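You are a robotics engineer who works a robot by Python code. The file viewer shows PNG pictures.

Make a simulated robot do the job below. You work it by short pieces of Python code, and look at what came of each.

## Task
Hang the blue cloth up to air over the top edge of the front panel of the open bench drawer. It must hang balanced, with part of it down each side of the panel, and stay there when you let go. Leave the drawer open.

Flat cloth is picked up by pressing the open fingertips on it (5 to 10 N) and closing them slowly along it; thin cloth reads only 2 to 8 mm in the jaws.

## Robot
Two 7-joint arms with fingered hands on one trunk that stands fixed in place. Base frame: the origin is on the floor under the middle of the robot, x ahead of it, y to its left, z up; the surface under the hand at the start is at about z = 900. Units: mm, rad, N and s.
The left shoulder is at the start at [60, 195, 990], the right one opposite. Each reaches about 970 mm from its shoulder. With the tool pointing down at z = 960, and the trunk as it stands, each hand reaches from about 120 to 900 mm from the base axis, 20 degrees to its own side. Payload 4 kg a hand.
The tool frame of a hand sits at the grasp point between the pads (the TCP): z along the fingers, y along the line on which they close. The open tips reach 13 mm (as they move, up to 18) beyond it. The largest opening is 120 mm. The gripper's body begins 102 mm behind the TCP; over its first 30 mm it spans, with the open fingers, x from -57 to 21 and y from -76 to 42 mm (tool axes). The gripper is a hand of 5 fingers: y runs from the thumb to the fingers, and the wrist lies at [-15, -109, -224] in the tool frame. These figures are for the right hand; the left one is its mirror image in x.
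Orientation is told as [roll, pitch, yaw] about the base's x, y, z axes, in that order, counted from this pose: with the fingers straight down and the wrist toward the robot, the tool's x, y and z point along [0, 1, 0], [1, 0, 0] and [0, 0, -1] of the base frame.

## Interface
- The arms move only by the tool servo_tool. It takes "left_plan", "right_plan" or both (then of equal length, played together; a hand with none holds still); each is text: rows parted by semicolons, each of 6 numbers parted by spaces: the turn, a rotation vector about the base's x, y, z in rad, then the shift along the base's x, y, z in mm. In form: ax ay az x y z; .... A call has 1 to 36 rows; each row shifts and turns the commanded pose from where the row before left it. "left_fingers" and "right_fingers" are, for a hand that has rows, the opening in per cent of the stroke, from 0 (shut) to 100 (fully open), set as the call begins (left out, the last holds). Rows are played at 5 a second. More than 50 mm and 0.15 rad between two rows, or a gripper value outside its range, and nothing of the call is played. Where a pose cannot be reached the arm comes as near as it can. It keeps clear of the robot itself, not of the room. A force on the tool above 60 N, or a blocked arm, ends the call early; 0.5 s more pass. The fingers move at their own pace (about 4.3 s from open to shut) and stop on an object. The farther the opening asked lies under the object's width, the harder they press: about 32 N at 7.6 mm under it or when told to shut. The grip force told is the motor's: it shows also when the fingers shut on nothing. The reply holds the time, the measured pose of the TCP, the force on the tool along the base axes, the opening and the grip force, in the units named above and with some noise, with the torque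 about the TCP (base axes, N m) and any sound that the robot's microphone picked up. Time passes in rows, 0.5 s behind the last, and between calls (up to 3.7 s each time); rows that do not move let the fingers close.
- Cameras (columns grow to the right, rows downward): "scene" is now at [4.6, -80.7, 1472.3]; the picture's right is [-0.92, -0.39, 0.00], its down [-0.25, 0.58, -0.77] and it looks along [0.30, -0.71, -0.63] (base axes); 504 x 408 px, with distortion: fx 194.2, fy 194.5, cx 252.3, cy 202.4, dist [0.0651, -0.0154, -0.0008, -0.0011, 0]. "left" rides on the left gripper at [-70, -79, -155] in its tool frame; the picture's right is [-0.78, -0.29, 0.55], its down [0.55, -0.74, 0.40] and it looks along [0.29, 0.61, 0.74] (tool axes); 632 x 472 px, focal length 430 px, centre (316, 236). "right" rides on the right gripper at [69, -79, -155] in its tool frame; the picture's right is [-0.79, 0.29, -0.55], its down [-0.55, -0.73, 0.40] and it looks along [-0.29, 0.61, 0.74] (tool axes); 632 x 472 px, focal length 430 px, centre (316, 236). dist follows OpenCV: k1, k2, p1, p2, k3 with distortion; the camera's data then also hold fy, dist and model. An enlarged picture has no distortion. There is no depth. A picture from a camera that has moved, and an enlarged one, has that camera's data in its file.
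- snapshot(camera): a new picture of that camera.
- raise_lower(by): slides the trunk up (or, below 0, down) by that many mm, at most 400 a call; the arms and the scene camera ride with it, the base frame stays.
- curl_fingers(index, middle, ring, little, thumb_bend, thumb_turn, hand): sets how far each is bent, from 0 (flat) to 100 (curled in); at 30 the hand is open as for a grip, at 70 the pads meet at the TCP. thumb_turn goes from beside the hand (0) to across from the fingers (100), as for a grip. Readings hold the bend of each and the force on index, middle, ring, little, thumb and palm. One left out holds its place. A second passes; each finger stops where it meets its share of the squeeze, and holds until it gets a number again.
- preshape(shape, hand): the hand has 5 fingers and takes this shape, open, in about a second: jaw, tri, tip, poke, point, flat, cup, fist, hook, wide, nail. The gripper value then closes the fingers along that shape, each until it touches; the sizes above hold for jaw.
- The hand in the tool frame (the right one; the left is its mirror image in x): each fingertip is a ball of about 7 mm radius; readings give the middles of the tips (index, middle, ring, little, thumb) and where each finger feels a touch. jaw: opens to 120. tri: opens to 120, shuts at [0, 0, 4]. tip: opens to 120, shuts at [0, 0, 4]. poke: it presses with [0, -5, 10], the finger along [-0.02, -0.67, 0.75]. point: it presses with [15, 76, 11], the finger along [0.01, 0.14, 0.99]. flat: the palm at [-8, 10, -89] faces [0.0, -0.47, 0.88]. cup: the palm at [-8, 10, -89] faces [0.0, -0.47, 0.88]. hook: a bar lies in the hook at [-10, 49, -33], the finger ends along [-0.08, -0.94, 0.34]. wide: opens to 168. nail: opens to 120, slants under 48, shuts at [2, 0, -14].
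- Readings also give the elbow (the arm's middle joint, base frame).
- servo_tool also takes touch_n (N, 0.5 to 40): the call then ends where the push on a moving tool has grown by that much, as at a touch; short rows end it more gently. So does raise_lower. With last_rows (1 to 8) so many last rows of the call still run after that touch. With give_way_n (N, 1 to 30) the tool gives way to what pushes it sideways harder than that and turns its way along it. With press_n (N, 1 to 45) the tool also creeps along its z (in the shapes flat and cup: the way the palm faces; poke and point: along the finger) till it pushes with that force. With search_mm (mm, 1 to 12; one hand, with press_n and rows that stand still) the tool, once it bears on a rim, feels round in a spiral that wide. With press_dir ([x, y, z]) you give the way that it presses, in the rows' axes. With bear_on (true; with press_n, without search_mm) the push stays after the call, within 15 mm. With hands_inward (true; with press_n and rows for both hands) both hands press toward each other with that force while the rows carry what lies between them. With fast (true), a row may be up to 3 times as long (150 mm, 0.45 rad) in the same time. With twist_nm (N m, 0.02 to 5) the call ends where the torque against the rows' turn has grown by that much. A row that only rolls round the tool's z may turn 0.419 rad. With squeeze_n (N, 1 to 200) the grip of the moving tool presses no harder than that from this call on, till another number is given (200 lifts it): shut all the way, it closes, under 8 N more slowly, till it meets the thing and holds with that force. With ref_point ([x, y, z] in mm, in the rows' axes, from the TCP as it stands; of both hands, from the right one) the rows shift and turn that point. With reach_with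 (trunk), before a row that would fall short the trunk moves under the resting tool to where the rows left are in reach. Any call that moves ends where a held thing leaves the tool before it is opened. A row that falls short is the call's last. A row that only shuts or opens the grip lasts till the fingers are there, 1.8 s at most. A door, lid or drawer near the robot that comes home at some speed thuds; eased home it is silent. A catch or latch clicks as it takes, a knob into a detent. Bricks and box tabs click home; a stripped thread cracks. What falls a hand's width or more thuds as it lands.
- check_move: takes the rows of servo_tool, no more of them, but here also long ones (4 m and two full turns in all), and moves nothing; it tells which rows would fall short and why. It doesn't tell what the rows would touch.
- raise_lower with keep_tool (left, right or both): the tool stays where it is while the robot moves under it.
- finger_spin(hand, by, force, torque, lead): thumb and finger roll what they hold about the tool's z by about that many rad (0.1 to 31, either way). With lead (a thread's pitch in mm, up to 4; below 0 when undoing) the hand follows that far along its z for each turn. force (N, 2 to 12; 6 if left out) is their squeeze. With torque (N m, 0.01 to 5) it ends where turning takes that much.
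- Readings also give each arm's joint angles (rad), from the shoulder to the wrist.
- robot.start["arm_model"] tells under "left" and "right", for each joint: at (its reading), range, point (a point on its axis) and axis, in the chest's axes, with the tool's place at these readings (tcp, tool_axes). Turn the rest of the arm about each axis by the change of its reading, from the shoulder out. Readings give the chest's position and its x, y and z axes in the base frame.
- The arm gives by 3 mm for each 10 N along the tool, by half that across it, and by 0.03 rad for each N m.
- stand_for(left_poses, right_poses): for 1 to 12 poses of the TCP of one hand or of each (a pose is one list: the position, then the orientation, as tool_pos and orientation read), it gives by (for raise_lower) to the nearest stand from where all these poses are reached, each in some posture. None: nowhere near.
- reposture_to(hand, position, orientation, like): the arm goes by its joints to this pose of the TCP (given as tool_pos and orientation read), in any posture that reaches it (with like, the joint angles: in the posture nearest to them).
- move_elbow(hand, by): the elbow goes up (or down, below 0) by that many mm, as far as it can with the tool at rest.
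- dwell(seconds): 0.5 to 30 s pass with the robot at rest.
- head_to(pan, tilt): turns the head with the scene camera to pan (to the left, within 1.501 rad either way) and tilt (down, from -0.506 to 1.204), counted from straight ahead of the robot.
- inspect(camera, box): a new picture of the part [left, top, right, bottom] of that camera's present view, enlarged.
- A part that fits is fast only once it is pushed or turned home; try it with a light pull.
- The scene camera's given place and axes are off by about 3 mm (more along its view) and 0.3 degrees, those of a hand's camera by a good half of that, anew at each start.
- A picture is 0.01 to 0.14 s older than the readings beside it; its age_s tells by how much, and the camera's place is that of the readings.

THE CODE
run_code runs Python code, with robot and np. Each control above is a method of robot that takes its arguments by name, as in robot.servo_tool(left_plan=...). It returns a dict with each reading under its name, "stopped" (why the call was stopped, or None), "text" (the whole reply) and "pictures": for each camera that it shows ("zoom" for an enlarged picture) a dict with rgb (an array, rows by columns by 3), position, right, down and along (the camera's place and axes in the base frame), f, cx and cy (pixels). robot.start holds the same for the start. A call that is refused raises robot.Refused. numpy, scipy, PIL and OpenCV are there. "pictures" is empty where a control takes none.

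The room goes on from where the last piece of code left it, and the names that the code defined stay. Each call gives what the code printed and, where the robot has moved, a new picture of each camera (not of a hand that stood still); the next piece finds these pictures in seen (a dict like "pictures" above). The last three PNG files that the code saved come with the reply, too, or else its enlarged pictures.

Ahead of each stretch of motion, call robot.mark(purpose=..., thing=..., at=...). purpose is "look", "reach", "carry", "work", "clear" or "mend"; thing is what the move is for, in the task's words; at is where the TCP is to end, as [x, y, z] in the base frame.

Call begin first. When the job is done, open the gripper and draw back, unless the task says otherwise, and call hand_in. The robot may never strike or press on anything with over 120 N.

Request:
begin()

```text
The code runs in /workdir/runs/start0.
clock: 0.0
left_tool_pos: [582.1, -81.5, 1022.1]
left_orientation: [-0.001, 0.0, -0.001]
left_wrist_force: [-0.2, -0.1, 0.6]
left_ft_torque: [0.01, 0.0, 0.0]
left_grip_width: 119.8
left_finger_force: 0.0
left_shape: jaw
left_bend: [30.0, 30.0, 30.0, 30.0, 30.0, 97.0]
left_finger forces: [0.1, 0.0, 0.0, 0.1, 0.0, 0.0]
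left_fingertips: [[-6.3, 66.7, 4.9], [10.7, 67.1, 5.0], [28.1, 67.5, -0.4], [43.2, 69.0, -17.9], [0.0, -66.9, 1.9]]
left_joint angles: [-1.414, 0.757, -0.939, 1.616, -0.099, 0.686, 0.682]
left_elbow: [131.9, 40.8, 1303.4]
right_tool_pos: [339.9, -459.3, 1037.6]
right_orientation: [-0.001, 0.003, 0.0]
right_wrist_force: [-0.2, 0.0, 0.5]
right_ft_torque: [-0.01, -0.04, 0.0]
right_grip_width: 119.9
right_finger_force: 0.0
right_shape: jaw
right_bend: [30.0, 30.0, 30.0, 30.0, 30.0, 97.0]
right_finger forces: [0.1, 0.0, 0.1, 0.1, 0.0, 0.1]
right_fingertips: [[6.3, 66.8, 4.9], [-11.0, 67.2, 4.7], [-27.6, 67.9, 0.2], [-43.2, 69.5, -18.7], [-0.7, -66.6, 0.8]]
right_joint angles: [0.529, -0.464, 0.016, 2.072, 0.086, 0.815, -0.665]
right_elbow: [-46.9, -251.0, 1321.7]
trunk travel left (down, up): [-412.0, 178.0]
chest position: [0.2, -1.3, 989.7]
chest axes: [[1.0, 0.0, -0.0008], [0.0, 1.0, 0.0013], [0.0008, -0.0013, 1.0]]
head pan, tilt: [-1.169, 0.682]
at 0 s; pictures: scene, right, left
```

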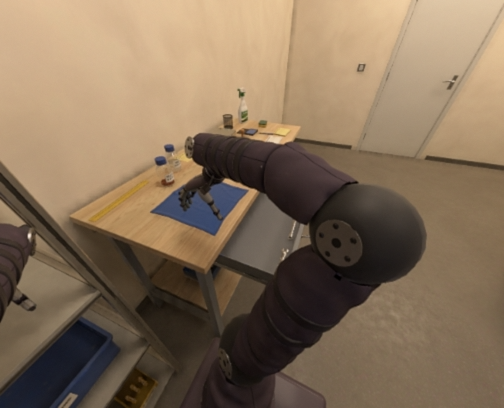

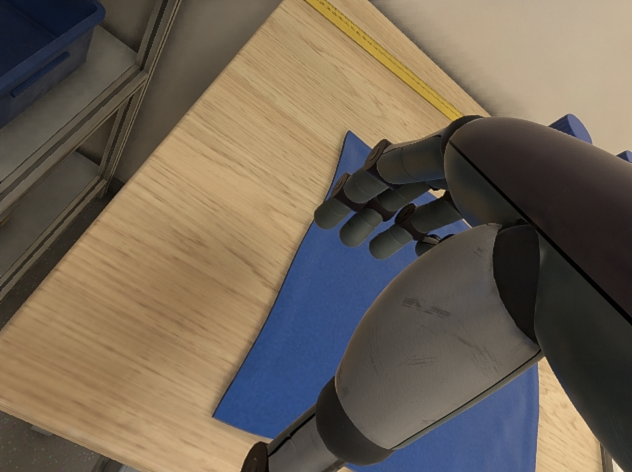

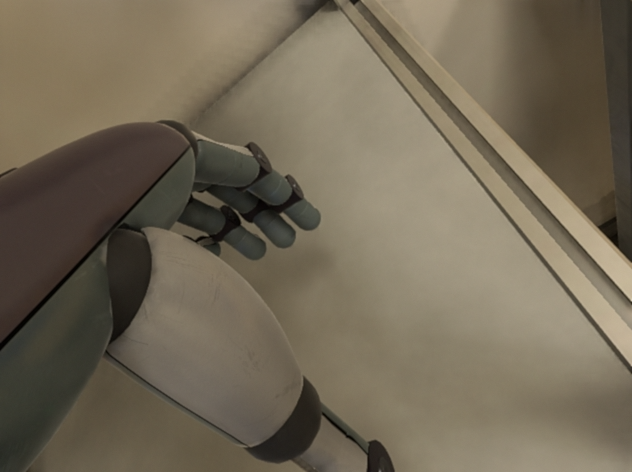

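```python
from PIL import Image
import json
print(robot.start.keys())
print(robot.start["arm_model"])
P=robot.start["pictures"]
for k,v in P.items():
    print(k,{a:b for a,b in v.items() if a!='rgb'})
z=robot.inspect(camera="scene",box=[130,140,330,320])
print({a:b for a,b in z['pictures']['zoom'].items() if a!='rgb'}, z['pictures']['zoom']['rgb'].shape)
Z0=z['pictures']['zoom']
```

```text
dict_keys(['stopped', 'text', 'clock', 'left_tool_pos', 'left_orientation', 'left_wrist_force', 'left_ft_torque', 'left_grip_width', 'left_finger_force', 'left_shape', 'left_bend', 'left_finger forces', 'left_fingertips', 'left_joint angles', 'left_elbow', 'right_tool_pos', 'right_orientation', 'right_wrist_force', 'right_ft_torque', 'right_grip_width', 'right_finger_force', 'right_shape', 'right_bend', 'right_finger forces', 'right_fingertips', 'right_joint angles', 'right_elbow', 'trunk travel left (down, up)', 'chest position', 'chest axes', 'head pan, tilt', 'pictures', 'arm_model'])
{'left': {'at': [-1.41319, 0.75747, -0.93846, 1.616, -0.10001, 0.68661, 0.68207], 'range': [[-2.25147, 2.25147], [-1.46608, 2.05949], [-2.56563, 2.56563], [0.03491, 2.56563], [-2.86234, 2.86234], [-2.00713, 2.00713], [-3.00197, 3.00197]], 'point': [[59.3, 138.7, -156.0], [59.2, 195.9, 0.1], [70.5, 155.0, 96.9], [129.5, 43.8, 312.2], [232.2, -16.9, 310.1], [471.4, -63.0, 257.8], [513.6, -63.2, 202.0]], 'axis': [[-0.0007, 0.3441, 0.9389], [0.9877, 0.1473, -0.0532], [-0.1071, 0.3871, -0.9158], [0.4915, 0.8213, 0.2897], [-0.8585, 0.4012, 0.3193], [0.5037, 0.7766, 0.3784], [-0.603, 0.0024, 0.7978]], 'slides': [False, False, False, False, False, False, False], 'tcp': [580.3, -78.6, 34.3], 'tool_axes': [[0.0009, 1.0, -0.0022], [1.0, -0.0009, 0.0015], [0.0015, -0.0022, -1.0]]}, 'right': {'at': [0.52849, -0.46496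, 0.01588, 2.07136, 0.08552, 0.81577, -0.66462], 'range': [[-2.25147, 2.25147], [-1.46608, 2.05949], [-2.56563, 2.56563], [0.03491, 2.56563], [-2.86234, 2.86234], [-2.00713, 2.00713], [-3.00197, 3.00197]], 'point': [[59.3, -136.6, -155.6], [59.2, -193.3, 0.6], [18.2, -203.2, 97.5], [-48.1, -247.3, 333.9], [51.7, -311.5, 346.4], [229.0, -470.9, 274.1], [271.2, -471.0, 218.2]], 'axis': [[0.0007, 0.3417, -0.9398], [0.5041, 0.8116, 0.2955], [-0.3879, -0.0929, 0.917], [0.4917, 0.8207, 0.2911], [0.8701, -0.45, -0.2009], [0.4928, 0.7876, 0.37], [0.6023, -0.0018, -0.7983]], 'slides': [False, False, False, False, False, False, False], 'tcp': [337.8, -456.3, 50.4], 'tool_axes': [[0.0005, 1.0, -0.0019], [1.0, -0.0005, 0.0006], [0.0006, -0.0019, -1.0]]}}
scene {'position': array([   4.6,  -80.7, 1472.3]), 'right': array([-9.206e-01, -3.904e-01,  2.000e-04]), 'down': array([-0.2469,  0.5819, -0.7749]), 'along': array([ 0.3024, -0.7134, -0.6321]), 'f': 194.2, 'cx': 252.3, 'cy': 202.4, 'fy': 194.5, 'dist': array([ 0.0651, -0.0154, -0.0008, -0.0011,  0.    ]), 'model': 'radial', 'age_s': 0.029}
right {'position': array([ 261.9, -388.9, 1193. ]), 'right': array([ 0.2916, -0.7851,  0.5465]), 'down': array([-0.7352, -0.5494, -0.397 ]), 'along': array([ 0.6119, -0.2861, -0.7374]), 'f': 429.7, 'cx': 316.0, 'cy': 236.0, 'age_s': 0.02}
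left {'position': array([ 502.1, -149.5, 1176.8]), 'right': array([-0.2919, -0.7844, -0.5473]), 'down': array([-0.7339,  0.5506, -0.3977]), 'along': array([ 0.6133,  0.2855, -0.7364]), 'f': 429.7, 'cx': 316.0, 'cy': 236.0, 'age_s': 0.046}
{'position': array([   4.6,  -80.7, 1472.3]), 'right': array([-9.206e-01, -3.904e-01,  2.000e-04]), 'down': array([-0.2469,  0.5819, -0.7749]), 'along': array([ 0.3024, -0.7134, -0.6321]), 'f': 448.3, 'cx': 300.7, 'cy': 142.6, 'age_s': 0.029} (408, 504, 3)
at 0 s; pictures: 002_zoom.png
```

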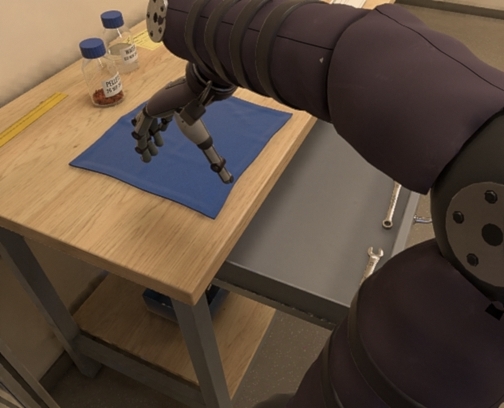

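```python
import cv2
def ray(p,u,v):
    if 'dist' in p:
        K=np.array([[p['f'],0,p['cx']],[0,p.get('fy',p['f']),p['cy']],[0,0,1]])
        x,y=cv2.undistortPoints(np.array([[[u,v]]],float),K,np.array(p['dist'])).ravel()
    else:
        x=(u-p['cx'])/p['f']; y=(v-p['cy'])/p['f']
    d=x*np.array(p['right'])+y*np.array(p['down'])+np.array(p['along'])
    return np.array(p['position'],float),d/np.linalg.norm(d)
def onz(p,u,v,z):
    o,d=ray(p,u,v); return o+d*(z-o[2])/d[2]
def proj(p,X):
    d=np.array(X,float)-p['position']
    x=d@p['right']/(d@p['along']); y=d@p['down']/(d@p['along'])
    if 'dist' in p:
        k1,k2,p1,p2,k3=p['dist']; r2=x*x+y*y; s=1+k1*r2+k2*r2*r2
        x,y=x*s+2*p1*x*y+p2*(r2+2*x*x), y*s+p1*(r2+2*y*y)+2*p2*x*y
    return np.array([p['cx']+p['f']*x,p['cy']+p.get('fy',p['f'])*y])
def tri(*rs):
    A=np.zeros((3,3));b=np.zeros(3)
    for o,d in rs:
        M=np.eye(3)-np.outer(d,d);A+=M;b+=M@o
    X=np.linalg.solve(A,b)
    return X,[np.linalg.norm(np.cross(X-o,d)) for o,d in rs]
def save(p,name,s=2):
    im=Image.fromarray(p['rgb']); im.resize((im.width*s,im.height*s),Image.BICUBIC).save(name)
np.set_printoptions(precision=1,suppress=True)
for uv in [(69,164),(214,218),(293,114),(192,294),(311,125)]:
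    print(uv,onz(Z0,*uv,900))
for uv in [(348,130),(212,416),(0,408),(0,330),(283,0)]:
    print(uv,onz(P['right'],*uv,900))
print(tri(ray(Z0,69,164),ray(P['right'],348,130)))
print(tri(ray(Z0,214,218),ray(P['right'],212,416)))
Z1=robot.inspect(camera="scene",box=[205,190,325,300])['pictures']['zoom']
Z2=robot.inspect(camera="scene",box=[140,150,260,250])['pictures']['zoom']
Z3=robot.inspect(camera="scene",box=[210,80,340,200])['pictures']['zoom']
save(Z1,'z1.png');save(Z2,'z2.png');save(Z3,'z3.png')
```

```text
(69, 164) [ 660.  -494.5  900. ]
(214, 218) [ 334. -486.  900.]
(293, 114) [ 332.6 -811.3  900. ]
(192, 294) [ 287.7 -351.   900. ]
(311, 125) [ 281.3 -789.5  900. ]
(348, 130) [ 660.7 -491.2  900. ]
(212, 416) [ 327.9 -481.2  900. ]
(0, 408) [ 285.2 -372.8  900. ]
(0, 330) [ 318.4 -348.   900. ]
(283, 0) [ 780.4 -349.3  900. ]
(array([ 650.9, -488.7,  907.6]), [np.float64(0.3222449237104643), np.float64(0.3222449237105867)])
(array([ 325.1, -476.1,  914.7]), [np.float64(0.6736091557533881), np.float64(0.6736091557533809)])
at 0 s; pictures: z1.png, z2.png, z3.png
```

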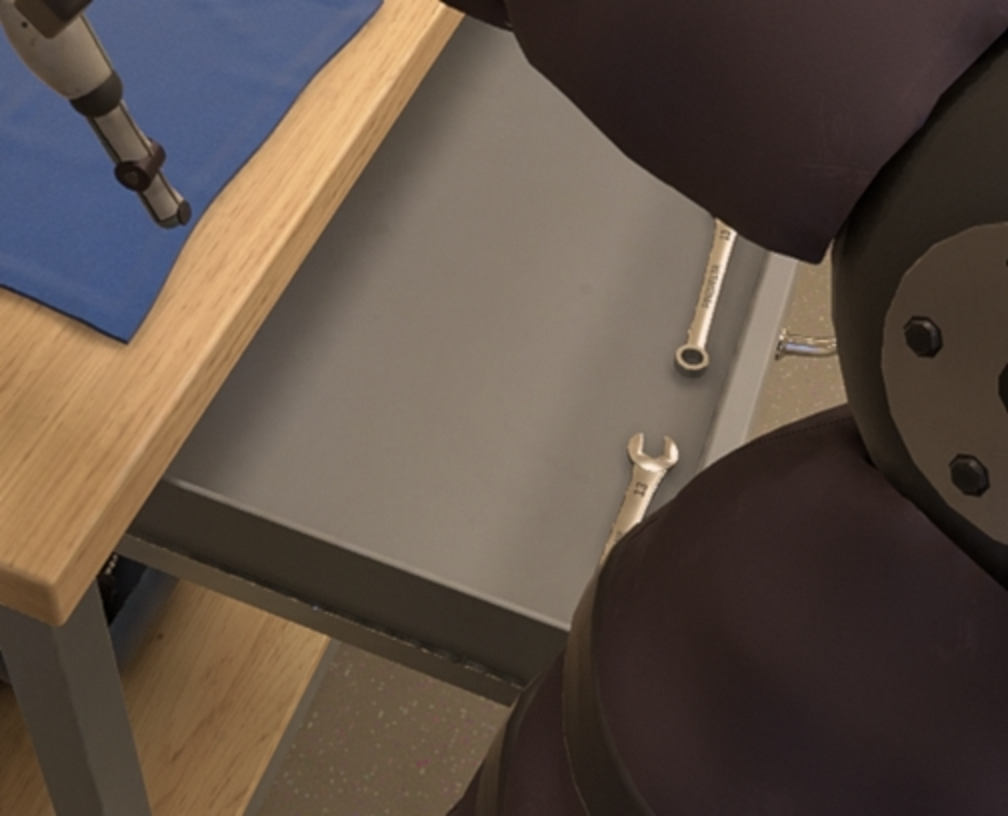

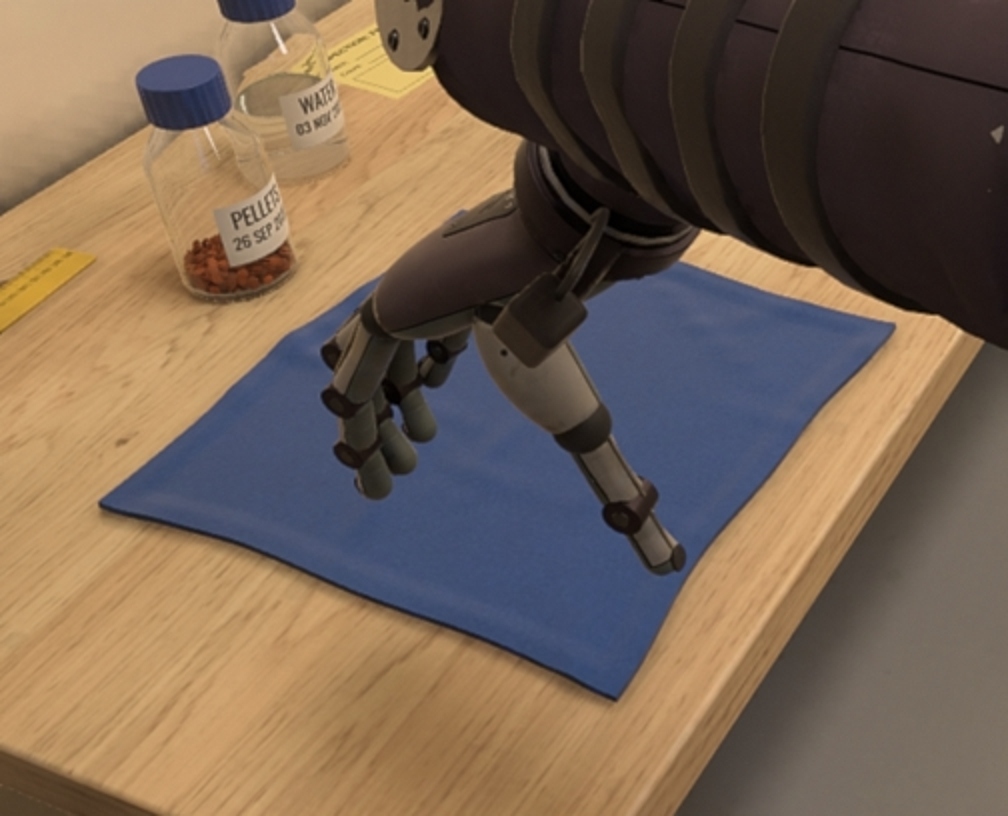

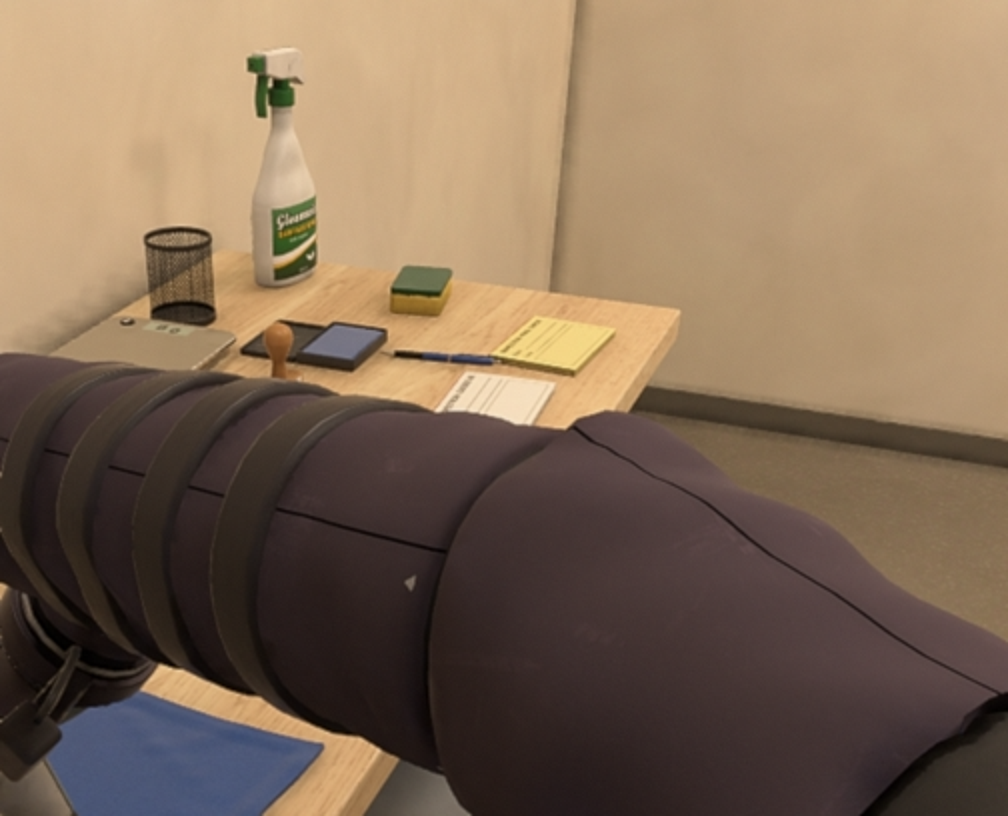

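```python
for z in (900,860,830,800):
    print('z',z)
    for n,uv in dict(pin1=(770,255),pout1=(797,262),pin2=(703,465),pout2=(745,440),side1=(165,478),side2=(570,628),handle=(780,345),handle2=(835,347),span=(690,358),span2=(652,450),benchc=(52,588),benchcb=(58,625)).items():
        print(n,onz(Z1,uv[0]/2,uv[1]/2,z))
for uv in [(99,503),(617,697),(895,324),(680,263),(300,330),(385,272)]:
    print(uv,onz(Z2,uv[0]/2,uv[1]/2,903))
print('bottle',onz(Z2,240/2,275/2,900),onz(Z2,300/2,160/2,900))
save(P['right'],'r0.png',2)
Z4=robot.inspect(camera="scene",box=[160,270,340,408])['pictures']['zoom'];save(Z4,'z4.png')
save(P['scene'],'s0.png',3)
```

```text
z 900
pin1 [  42.8 -674.6  900. ]
pout1 [  28.2 -675.1  900. ]
pin2 [  42.3 -524.9  900. ]
pout2 [  27.4 -546.9  900. ]
side1 [ 272.3 -419.3  900. ]
side2 [  73.9 -420.2  900. ]
handle [  24.4 -612.8  900. ]
handle2 [  -1.7 -622.5  900. ]
span [  64.6 -586.5  900. ]
span2 [  66.9 -523.9  900. ]
benchc [ 288.5 -350.   900. ]
benchcb [ 276.2 -336.   900. ]
z 860
pin1 [  45.5 -716.1  860. ]
pout1 [  29.9 -716.6  860. ]
pin2 [  45.  -555.9  860. ]
pout2 [  29.  -579.5  860. ]
side1 [ 291.1 -443.   860. ]
side2 [  78.8 -444.   860. ]
handle [  25.8 -650.   860. ]
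handle2 [  -2.2 -660.4  860. ]
span [  68.8 -621.8  860. ]
span2 [  71.2 -554.8  860. ]
benchc [ 308.4 -368.8  860. ]
benchcb [ 295.1 -353.8  860. ]
z 830
pin1 [  47.5 -747.3  830. ]
pout1 [  31.1 -747.8  830. ]
pin2 [  47.  -579.2  830. ]
pout2 [  30.2 -604.   830. ]
side1 [ 305.1 -460.8  830. ]
side2 [  82.4 -461.8  830. ]
handle [  26.8 -677.9  830. ]
handle2 [  -2.5 -688.8  830. ]
span [  71.9 -648.3  830. ]
span2 [  74.5 -578.1  830. ]
benchc [ 323.2 -382.9  830. ]
benchcb [ 309.4 -367.2  830. ]
z 800
pin1 [  49.5 -778.4  800. ]
pout1 [  32.4 -778.9  800. ]
pin2 [  48.9 -602.5  800. ]
pout2 [  31.4 -628.4  800. ]
side1 [ 319.1 -478.5  800. ]
side2 [  86.  -479.6  800. ]
handle [  27.9 -705.8  800. ]
handle2 [  -2.8 -717.2  800. ]
span [  75.  -674.8  800. ]
span2 [  77.7 -601.3  800. ]
benchc [ 338.1 -397.   800. ]
benchcb [ 323.6 -380.6  800. ]
(99, 503) [ 657.2 -492.6  903. ]
(617, 697) [ 331.2 -483.5  903. ]
(895, 324) [ 332.5 -808.6  903. ]
(680, 263) [ 487.7 -816.3  903. ]
(300, 330) [ 664.1 -661.1  903. ]
(385, 272) [ 656.5 -733.3  903. ]
bottle [ 743.5 -697.5  900. ] [ 806.5 -830.7  900. ]
at 0 s; pictures: r0.png, z4.png, s0.png
```

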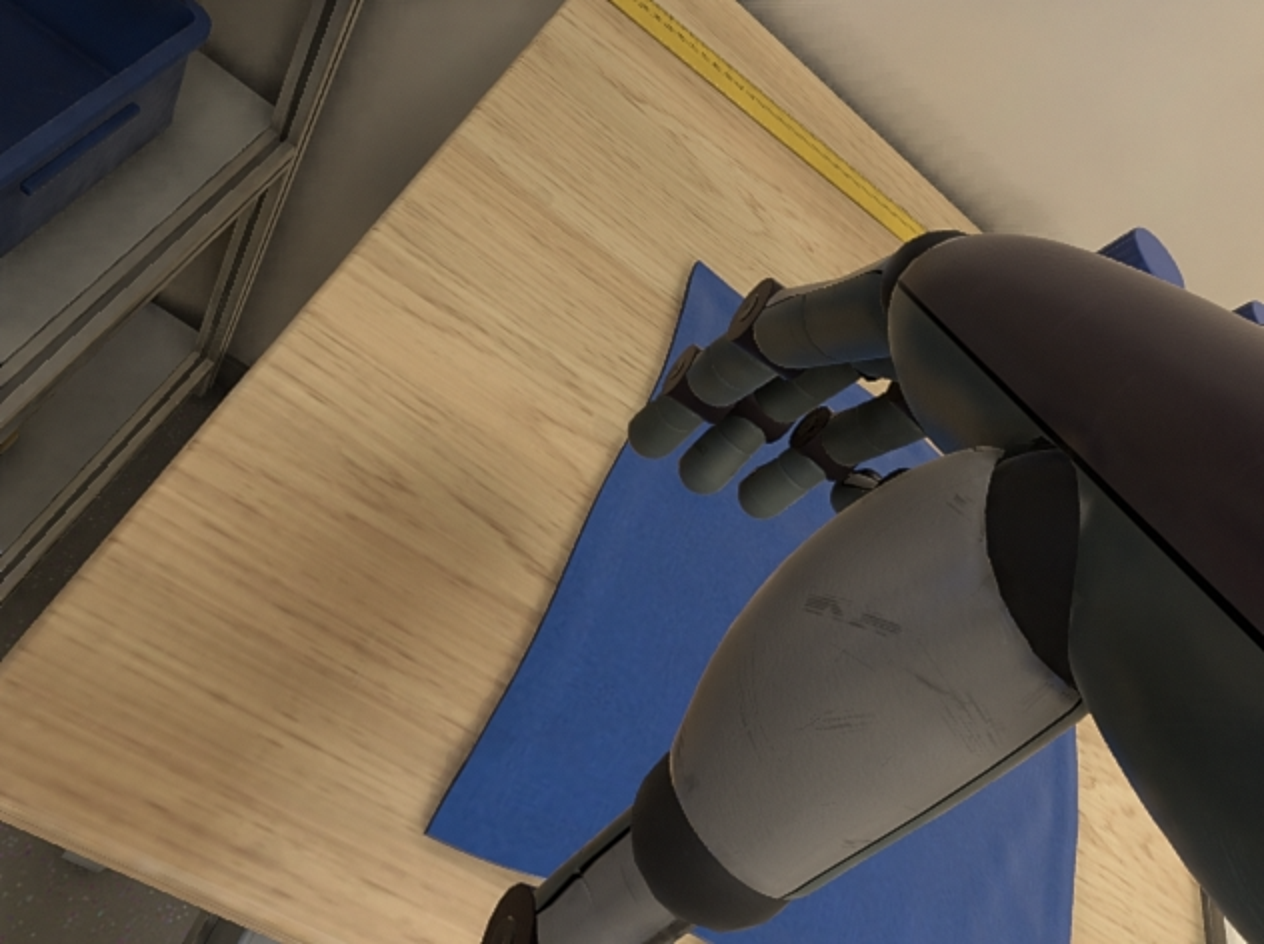

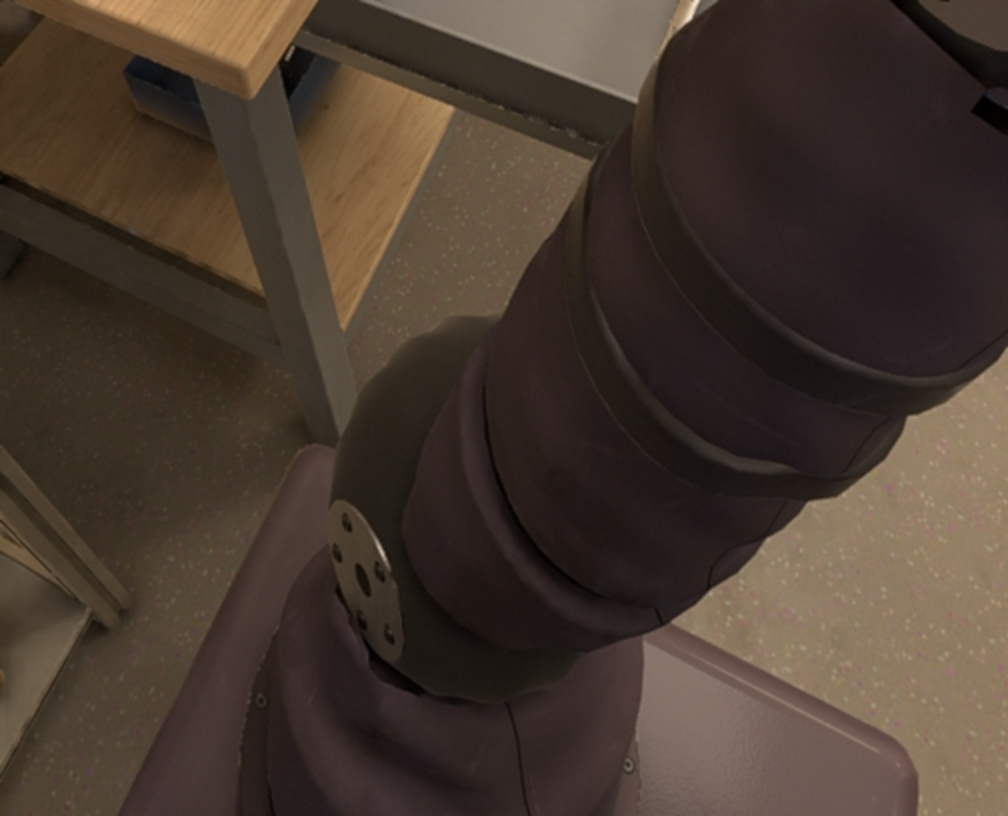

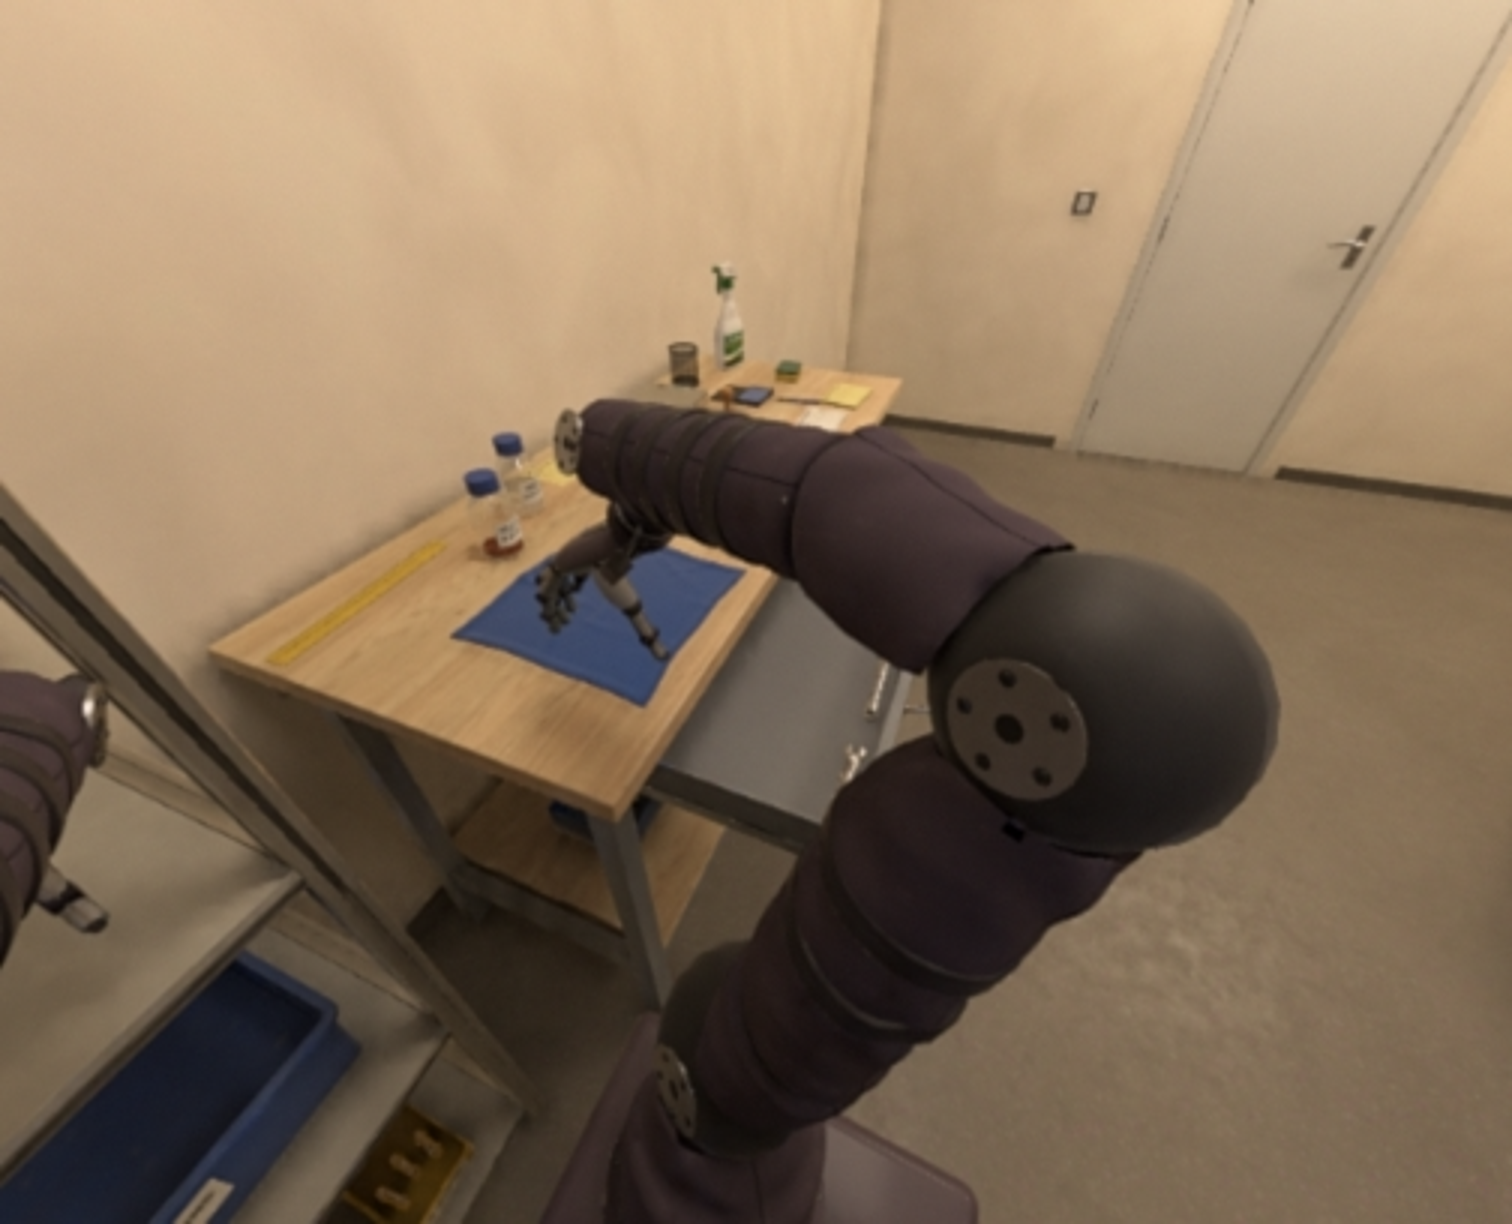

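```python
R1=robot.inspect(camera="right",box=[20,385,150,472])['pictures']['zoom'];save(R1,'r1.png')
R2=robot.inspect(camera="right",box=[520,385,632,472])['pictures']['zoom'];save(R2,'r2.png')
Z5=robot.inspect(camera="scene",box=[200,235,284,303])['pictures']['zoom'];save(Z5,'z5.png')
```

```text
at 0 s; pictures: r1.png, r2.png, z5.png
```

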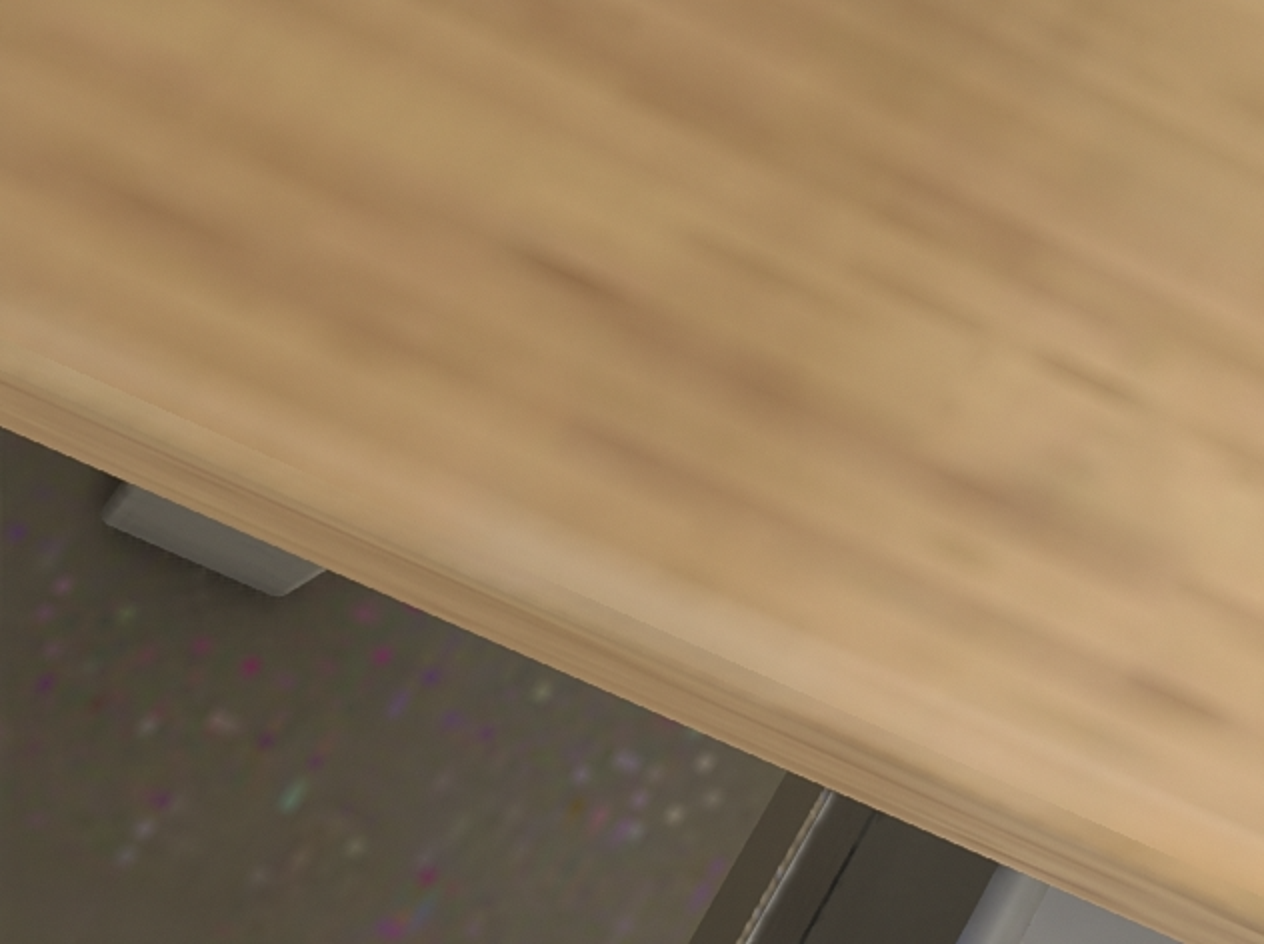

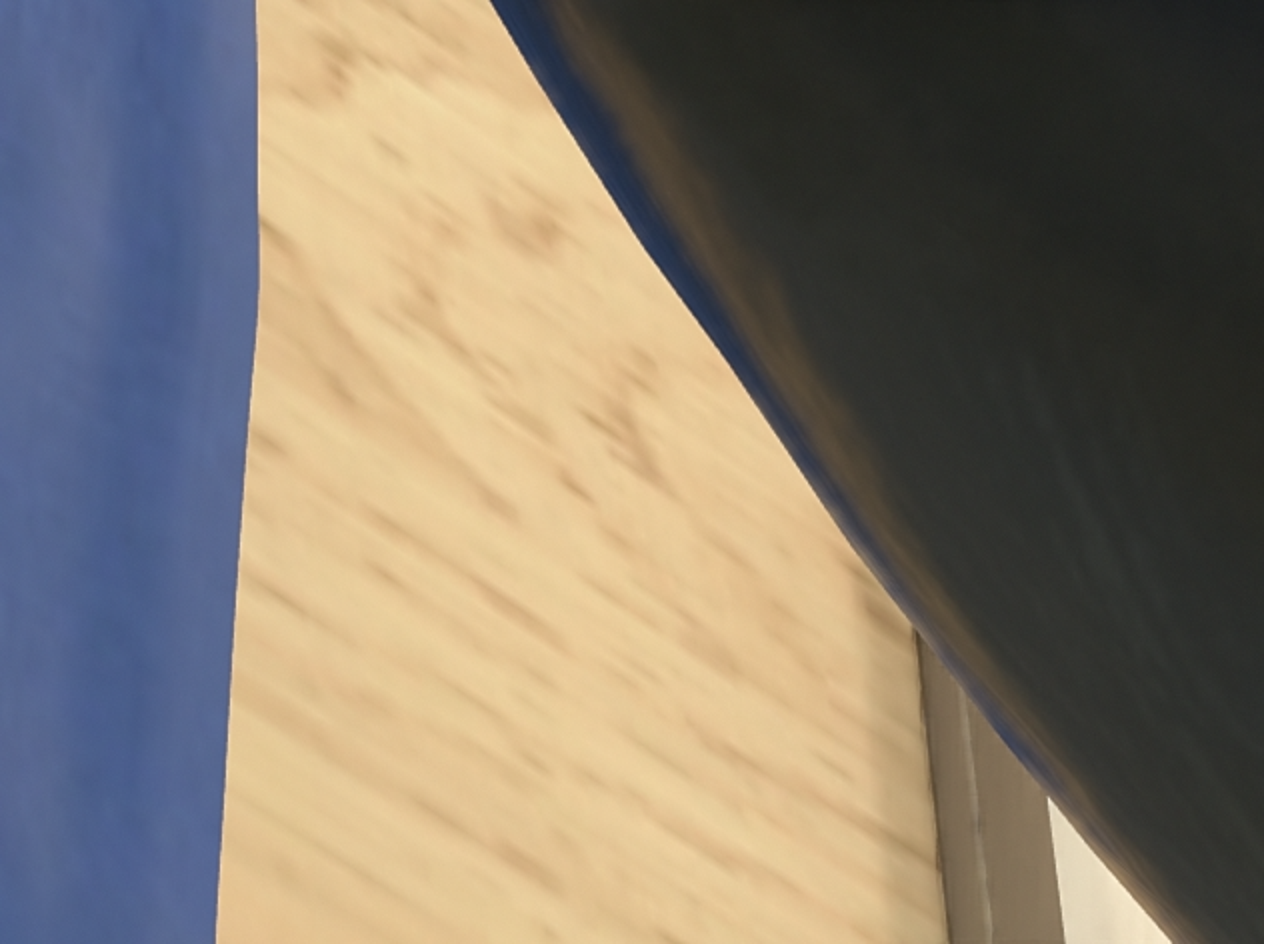

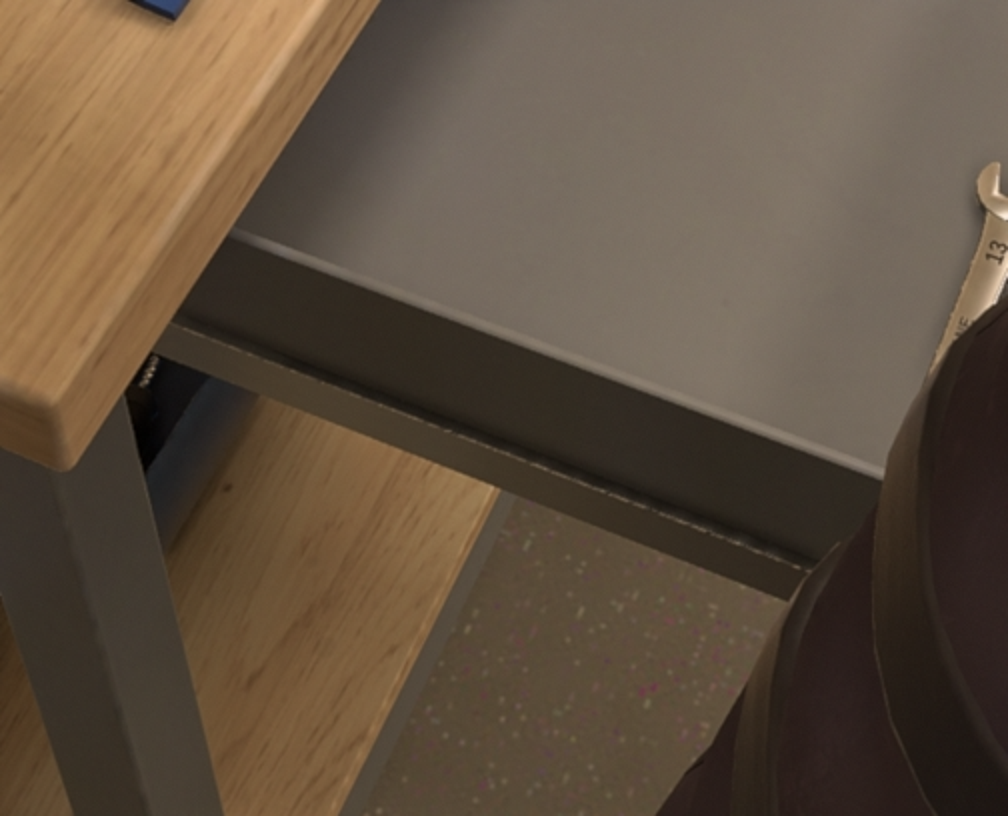

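```python
def linex(a,b):
    (o1,d1),(o2,d2)=a,b
    A=np.array([[d1[1],-d2[1]],[d1[2],-d2[2]]]);t=np.linalg.solve(A,(o2-o1)[1:])
    return o1+t[0]*d1,o2+t[1]*d2
h=lambda p,u,v: ray(p,u/2,v/2)
print('wall top outer',linex(h(Z5,232,238),h(R1,980,905)))
print('wall top inner',linex(h(Z5,237,230),h(R1,1030,915)))
print('rail top',linex(h(Z5,180,323),h(R1,785,870)))
print('rail bottom',linex(h(Z5,160,355),h(R1,738,860)))
print('bench near end', linex(h(Z5,20,390),ray(P['right'],0,330)))
for poses in ([[620,-655,915,0,0,0]],[[375,-645,915,0,0,0]],[[-40,-690,1200,0,0,0]],[[-40,-690,1020,0,0,0]],[[-60,-690,760,0,0,0]],[[170,-690,800,0,0,0]]):
    print(poses,robot.stand_for(right_poses=poses)['text'])
```

```text
wall top outer (array([ 303.2, -456.5,  834. ]), array([ 286.6, -456.5,  834. ]))
wall top inner (array([ 303.5, -460.2,  833.5]), array([ 287.3, -460.2,  833.5]))
rail top (array([ 327.2, -451.4,  779.8]), array([ 287.3, -451.4,  779.8]))
rail bottom (array([ 339. , -451.4,  753.8]), array([ 288.2, -451.4,  753.8]))
bench near end (array([ 297.6, -348.8,  905.6]), array([ 317.4, -348.8,  905.6]))
[[620, -655, 915, 0, 0, 0]] by: 100.0
[[375, -645, 915, 0, 0, 0]] by: 0.0
[[-40, -690, 1200, 0, 0, 0]] by: 100.0
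[[-40, -690, 1020, 0, 0, 0]] by: 100.0
[[-60, -690, 760, 0, 0, 0]] by: 0.0
[[170, -690, 800, 0, 0, 0]] by: 0.0
at 0 s; pictures: scene
```

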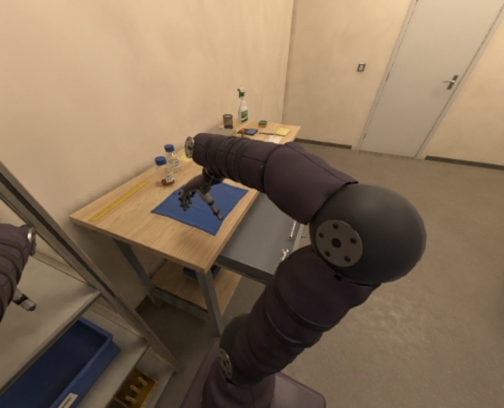

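```python
for uv in [(617,697),(650,650),(680,597),(720,530),(770,470),(818,410),(860,365),(895,324)]:
    print(uv,onz(Z2,uv[0]/2,uv[1]/2,905))
from scipy.spatial.transform import Rotation as Rot
def rows(L): return "; ".join(" ".join("%.4f"%v for v in r) for r in L)
print(robot.check_move(right_plan=rows([[0,0,0,45,-182,-90],[0,0,0,0,0,-30],[0,0,0,-100,-20,130],[0,0,0,-280,-20,0],[0,0,0,-50,0,-250]]))['text'])
print(robot.check_move(right_plan=rows([[0,0,0,45,-182,-90],[0,0,0,0,0,-30],[0,0,0,-100,-20,280],[0,0,0,-330,-20,0],[0,0,0,0,0,-250]]))['text'])
```

```text
(617, 697) [ 330.1 -482.1  905. ]
(650, 650) [ 331.1 -513.8  905. ]
(680, 597) [ 335.6 -550.6  905. ]
(720, 530) [ 340.9 -601.5  905. ]
(770, 470) [ 338.9 -654.4  905. ]
(818, 410) [ 337.8 -711.8  905. ]
(860, 365) [ 333.6 -759.9  905. ]
(895, 324) [ 331.3 -806.1  905. ]
every row is in reach
right fingertips at the last pose, as now bent (base frame): [[21.0, -674.0, 794.0], [21.0, -691.0, 794.0], [22.0, -708.0, 799.0], [23.0, -723.0, 817.0], [-113.0, -680.0, 797.0]]
every row is in reach
right fingertips at the last pose, as now bent (base frame): [[21.0, -674.0, 944.0], [21.0, -691.0, 944.0], [22.0, -708.0, 949.0], [23.0, -723.0, 967.0], [-113.0, -680.0, 947.0]]
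at 0 s; pictures: scene
```

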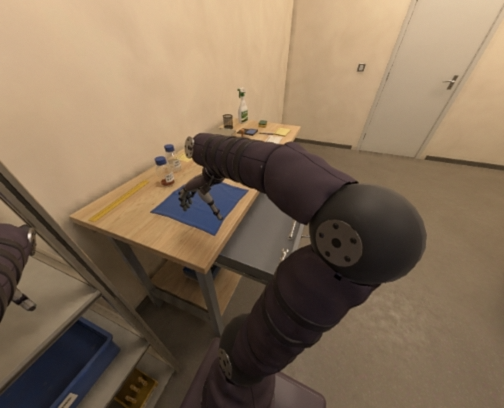

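```python
cmd=np.array([339.9,-459.3,1037.6])
def path(wps,n,ease=True):
    # smooth path through waypoints, n rows
    from scipy.interpolate import PchipInterpolator
    W=np.array(wps,float); s=np.r_[0,np.cumsum(np.linalg.norm(np.diff(W[:,:3],axis=0),axis=1))]; s/=s[-1]
    t=np.linspace(0,1,n+1)
    if ease: t=0.35*t+0.65*(0.5-0.5*np.cos(np.pi*t))
    return PchipInterpolator(s,W)(t),t
def plan(wps,n,rot=(0,0,0),ease=True):
    Q,t=path(wps,n,ease)
    return rows([np.r_[np.array(rot)*dt,d] for d,dt in zip(np.diff(Q,axis=0),np.diff(t))])
def show(r):
    print('stopped',r['stopped'])
    for k in r:
        if k.startswith('right_') or k in('clock','chest position') or 'sound' in k: print(k,r[k])
tgt=np.array([388,-642,945.])
robot.mark(purpose="reach",thing="blue cloth",at=[388,-642,918])
r=robot.servo_tool(right_plan=plan([cmd,[372,-590,1000],tgt],12),right_fingers=48)
cmd=tgt.copy(); show(r); print(r['text'][:300])
```

```text
stopped None
clock 3.8
right_tool_pos [385.8, -642.2, 945.6]
right_orientation [0.001, 0.003, 0.0]
right_wrist_force [-0.5, 0.0, -0.5]
right_ft_torque [0.02, 0.03, 0.03]
right_grip_width 57.4
right_finger_force 0.1
right_shape jaw
right_bend [51.0, 51.0, 51.0, 51.0, 51.0, 100.0]
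right_finger forces [0.1, 0.0, 0.0, 0.1, 0.0, 0.1]
right_fingertips [[6.0, 36.2, 5.5], [-11.3, 36.2, 5.7], [-27.3, 36.7, -0.8], [-42.4, 40.8, -15.3], [-0.1, -35.8, 3.8]]
right_joint angles [0.534, 0.11, -0.407, 1.55, 0.476, 0.885, -1.232]
right_elbow [115.7, -359.9, 1299.6]
chest position [0.5, -1.8, 989.7]
clock: 3.8
left_tool_pos: [582.1, -81.3, 1022.2]
left_orientation: [0.001, 0.002, -0.001]
left_wrist_force: [0.5, -0.8, -1.0]
left_ft_torque: [-0.01, -0.04, 0.0]
left_grip_width: 119.8
left_finger_force: 0.0
left_shape: jaw
left_bend: [30.0, 30.0, 30.0, 30.0, 30.0, 97.0]
left_finger forces: [0.0, 0.
at 4 s; pictures: scene, right
```

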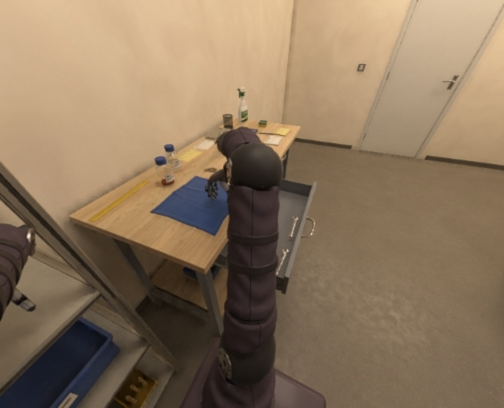

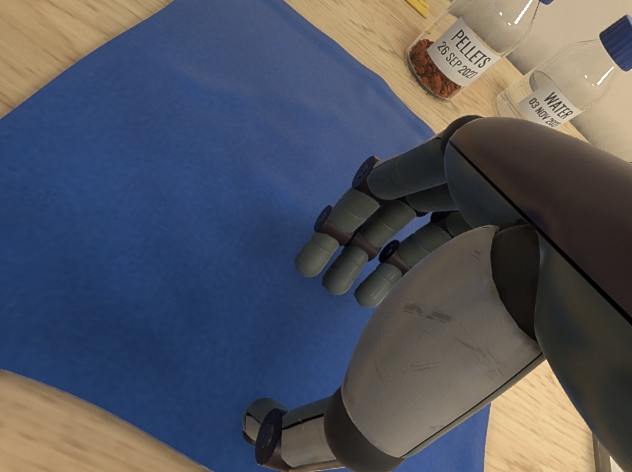

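```python
S1=dict(seen)
for uv in [(0,369),(70,393),(130,428),(212,470),(490,405),(486,460)]:
    print(uv,onz(S1['right'],*uv,905))
D1=robot.inspect(camera="scene",box=[225,172,375,297])['pictures']['zoom'];save(D1,'d1.png')
D2=robot.inspect(camera="scene",box=[255,230,339,298])['pictures']['zoom'];save(D2,'d2.png')
D3=robot.inspect(camera="scene",box=[260,174,344,242])['pictures']['zoom'];save(D3,'d3.png')
```

```text
(0, 369) [ 334.1 -553.8  905. ]
(70, 393) [ 336.7 -578.9  905. ]
(130, 428) [ 334.4 -605.7  905. ]
(212, 470) [ 333.  -644.7  905. ]
(490, 405) [ 436.5 -813.6  905. ]
(486, 460) [ 400.4 -812.3  905. ]
at 4 s; pictures: d1.png, d2.png, d3.png
```

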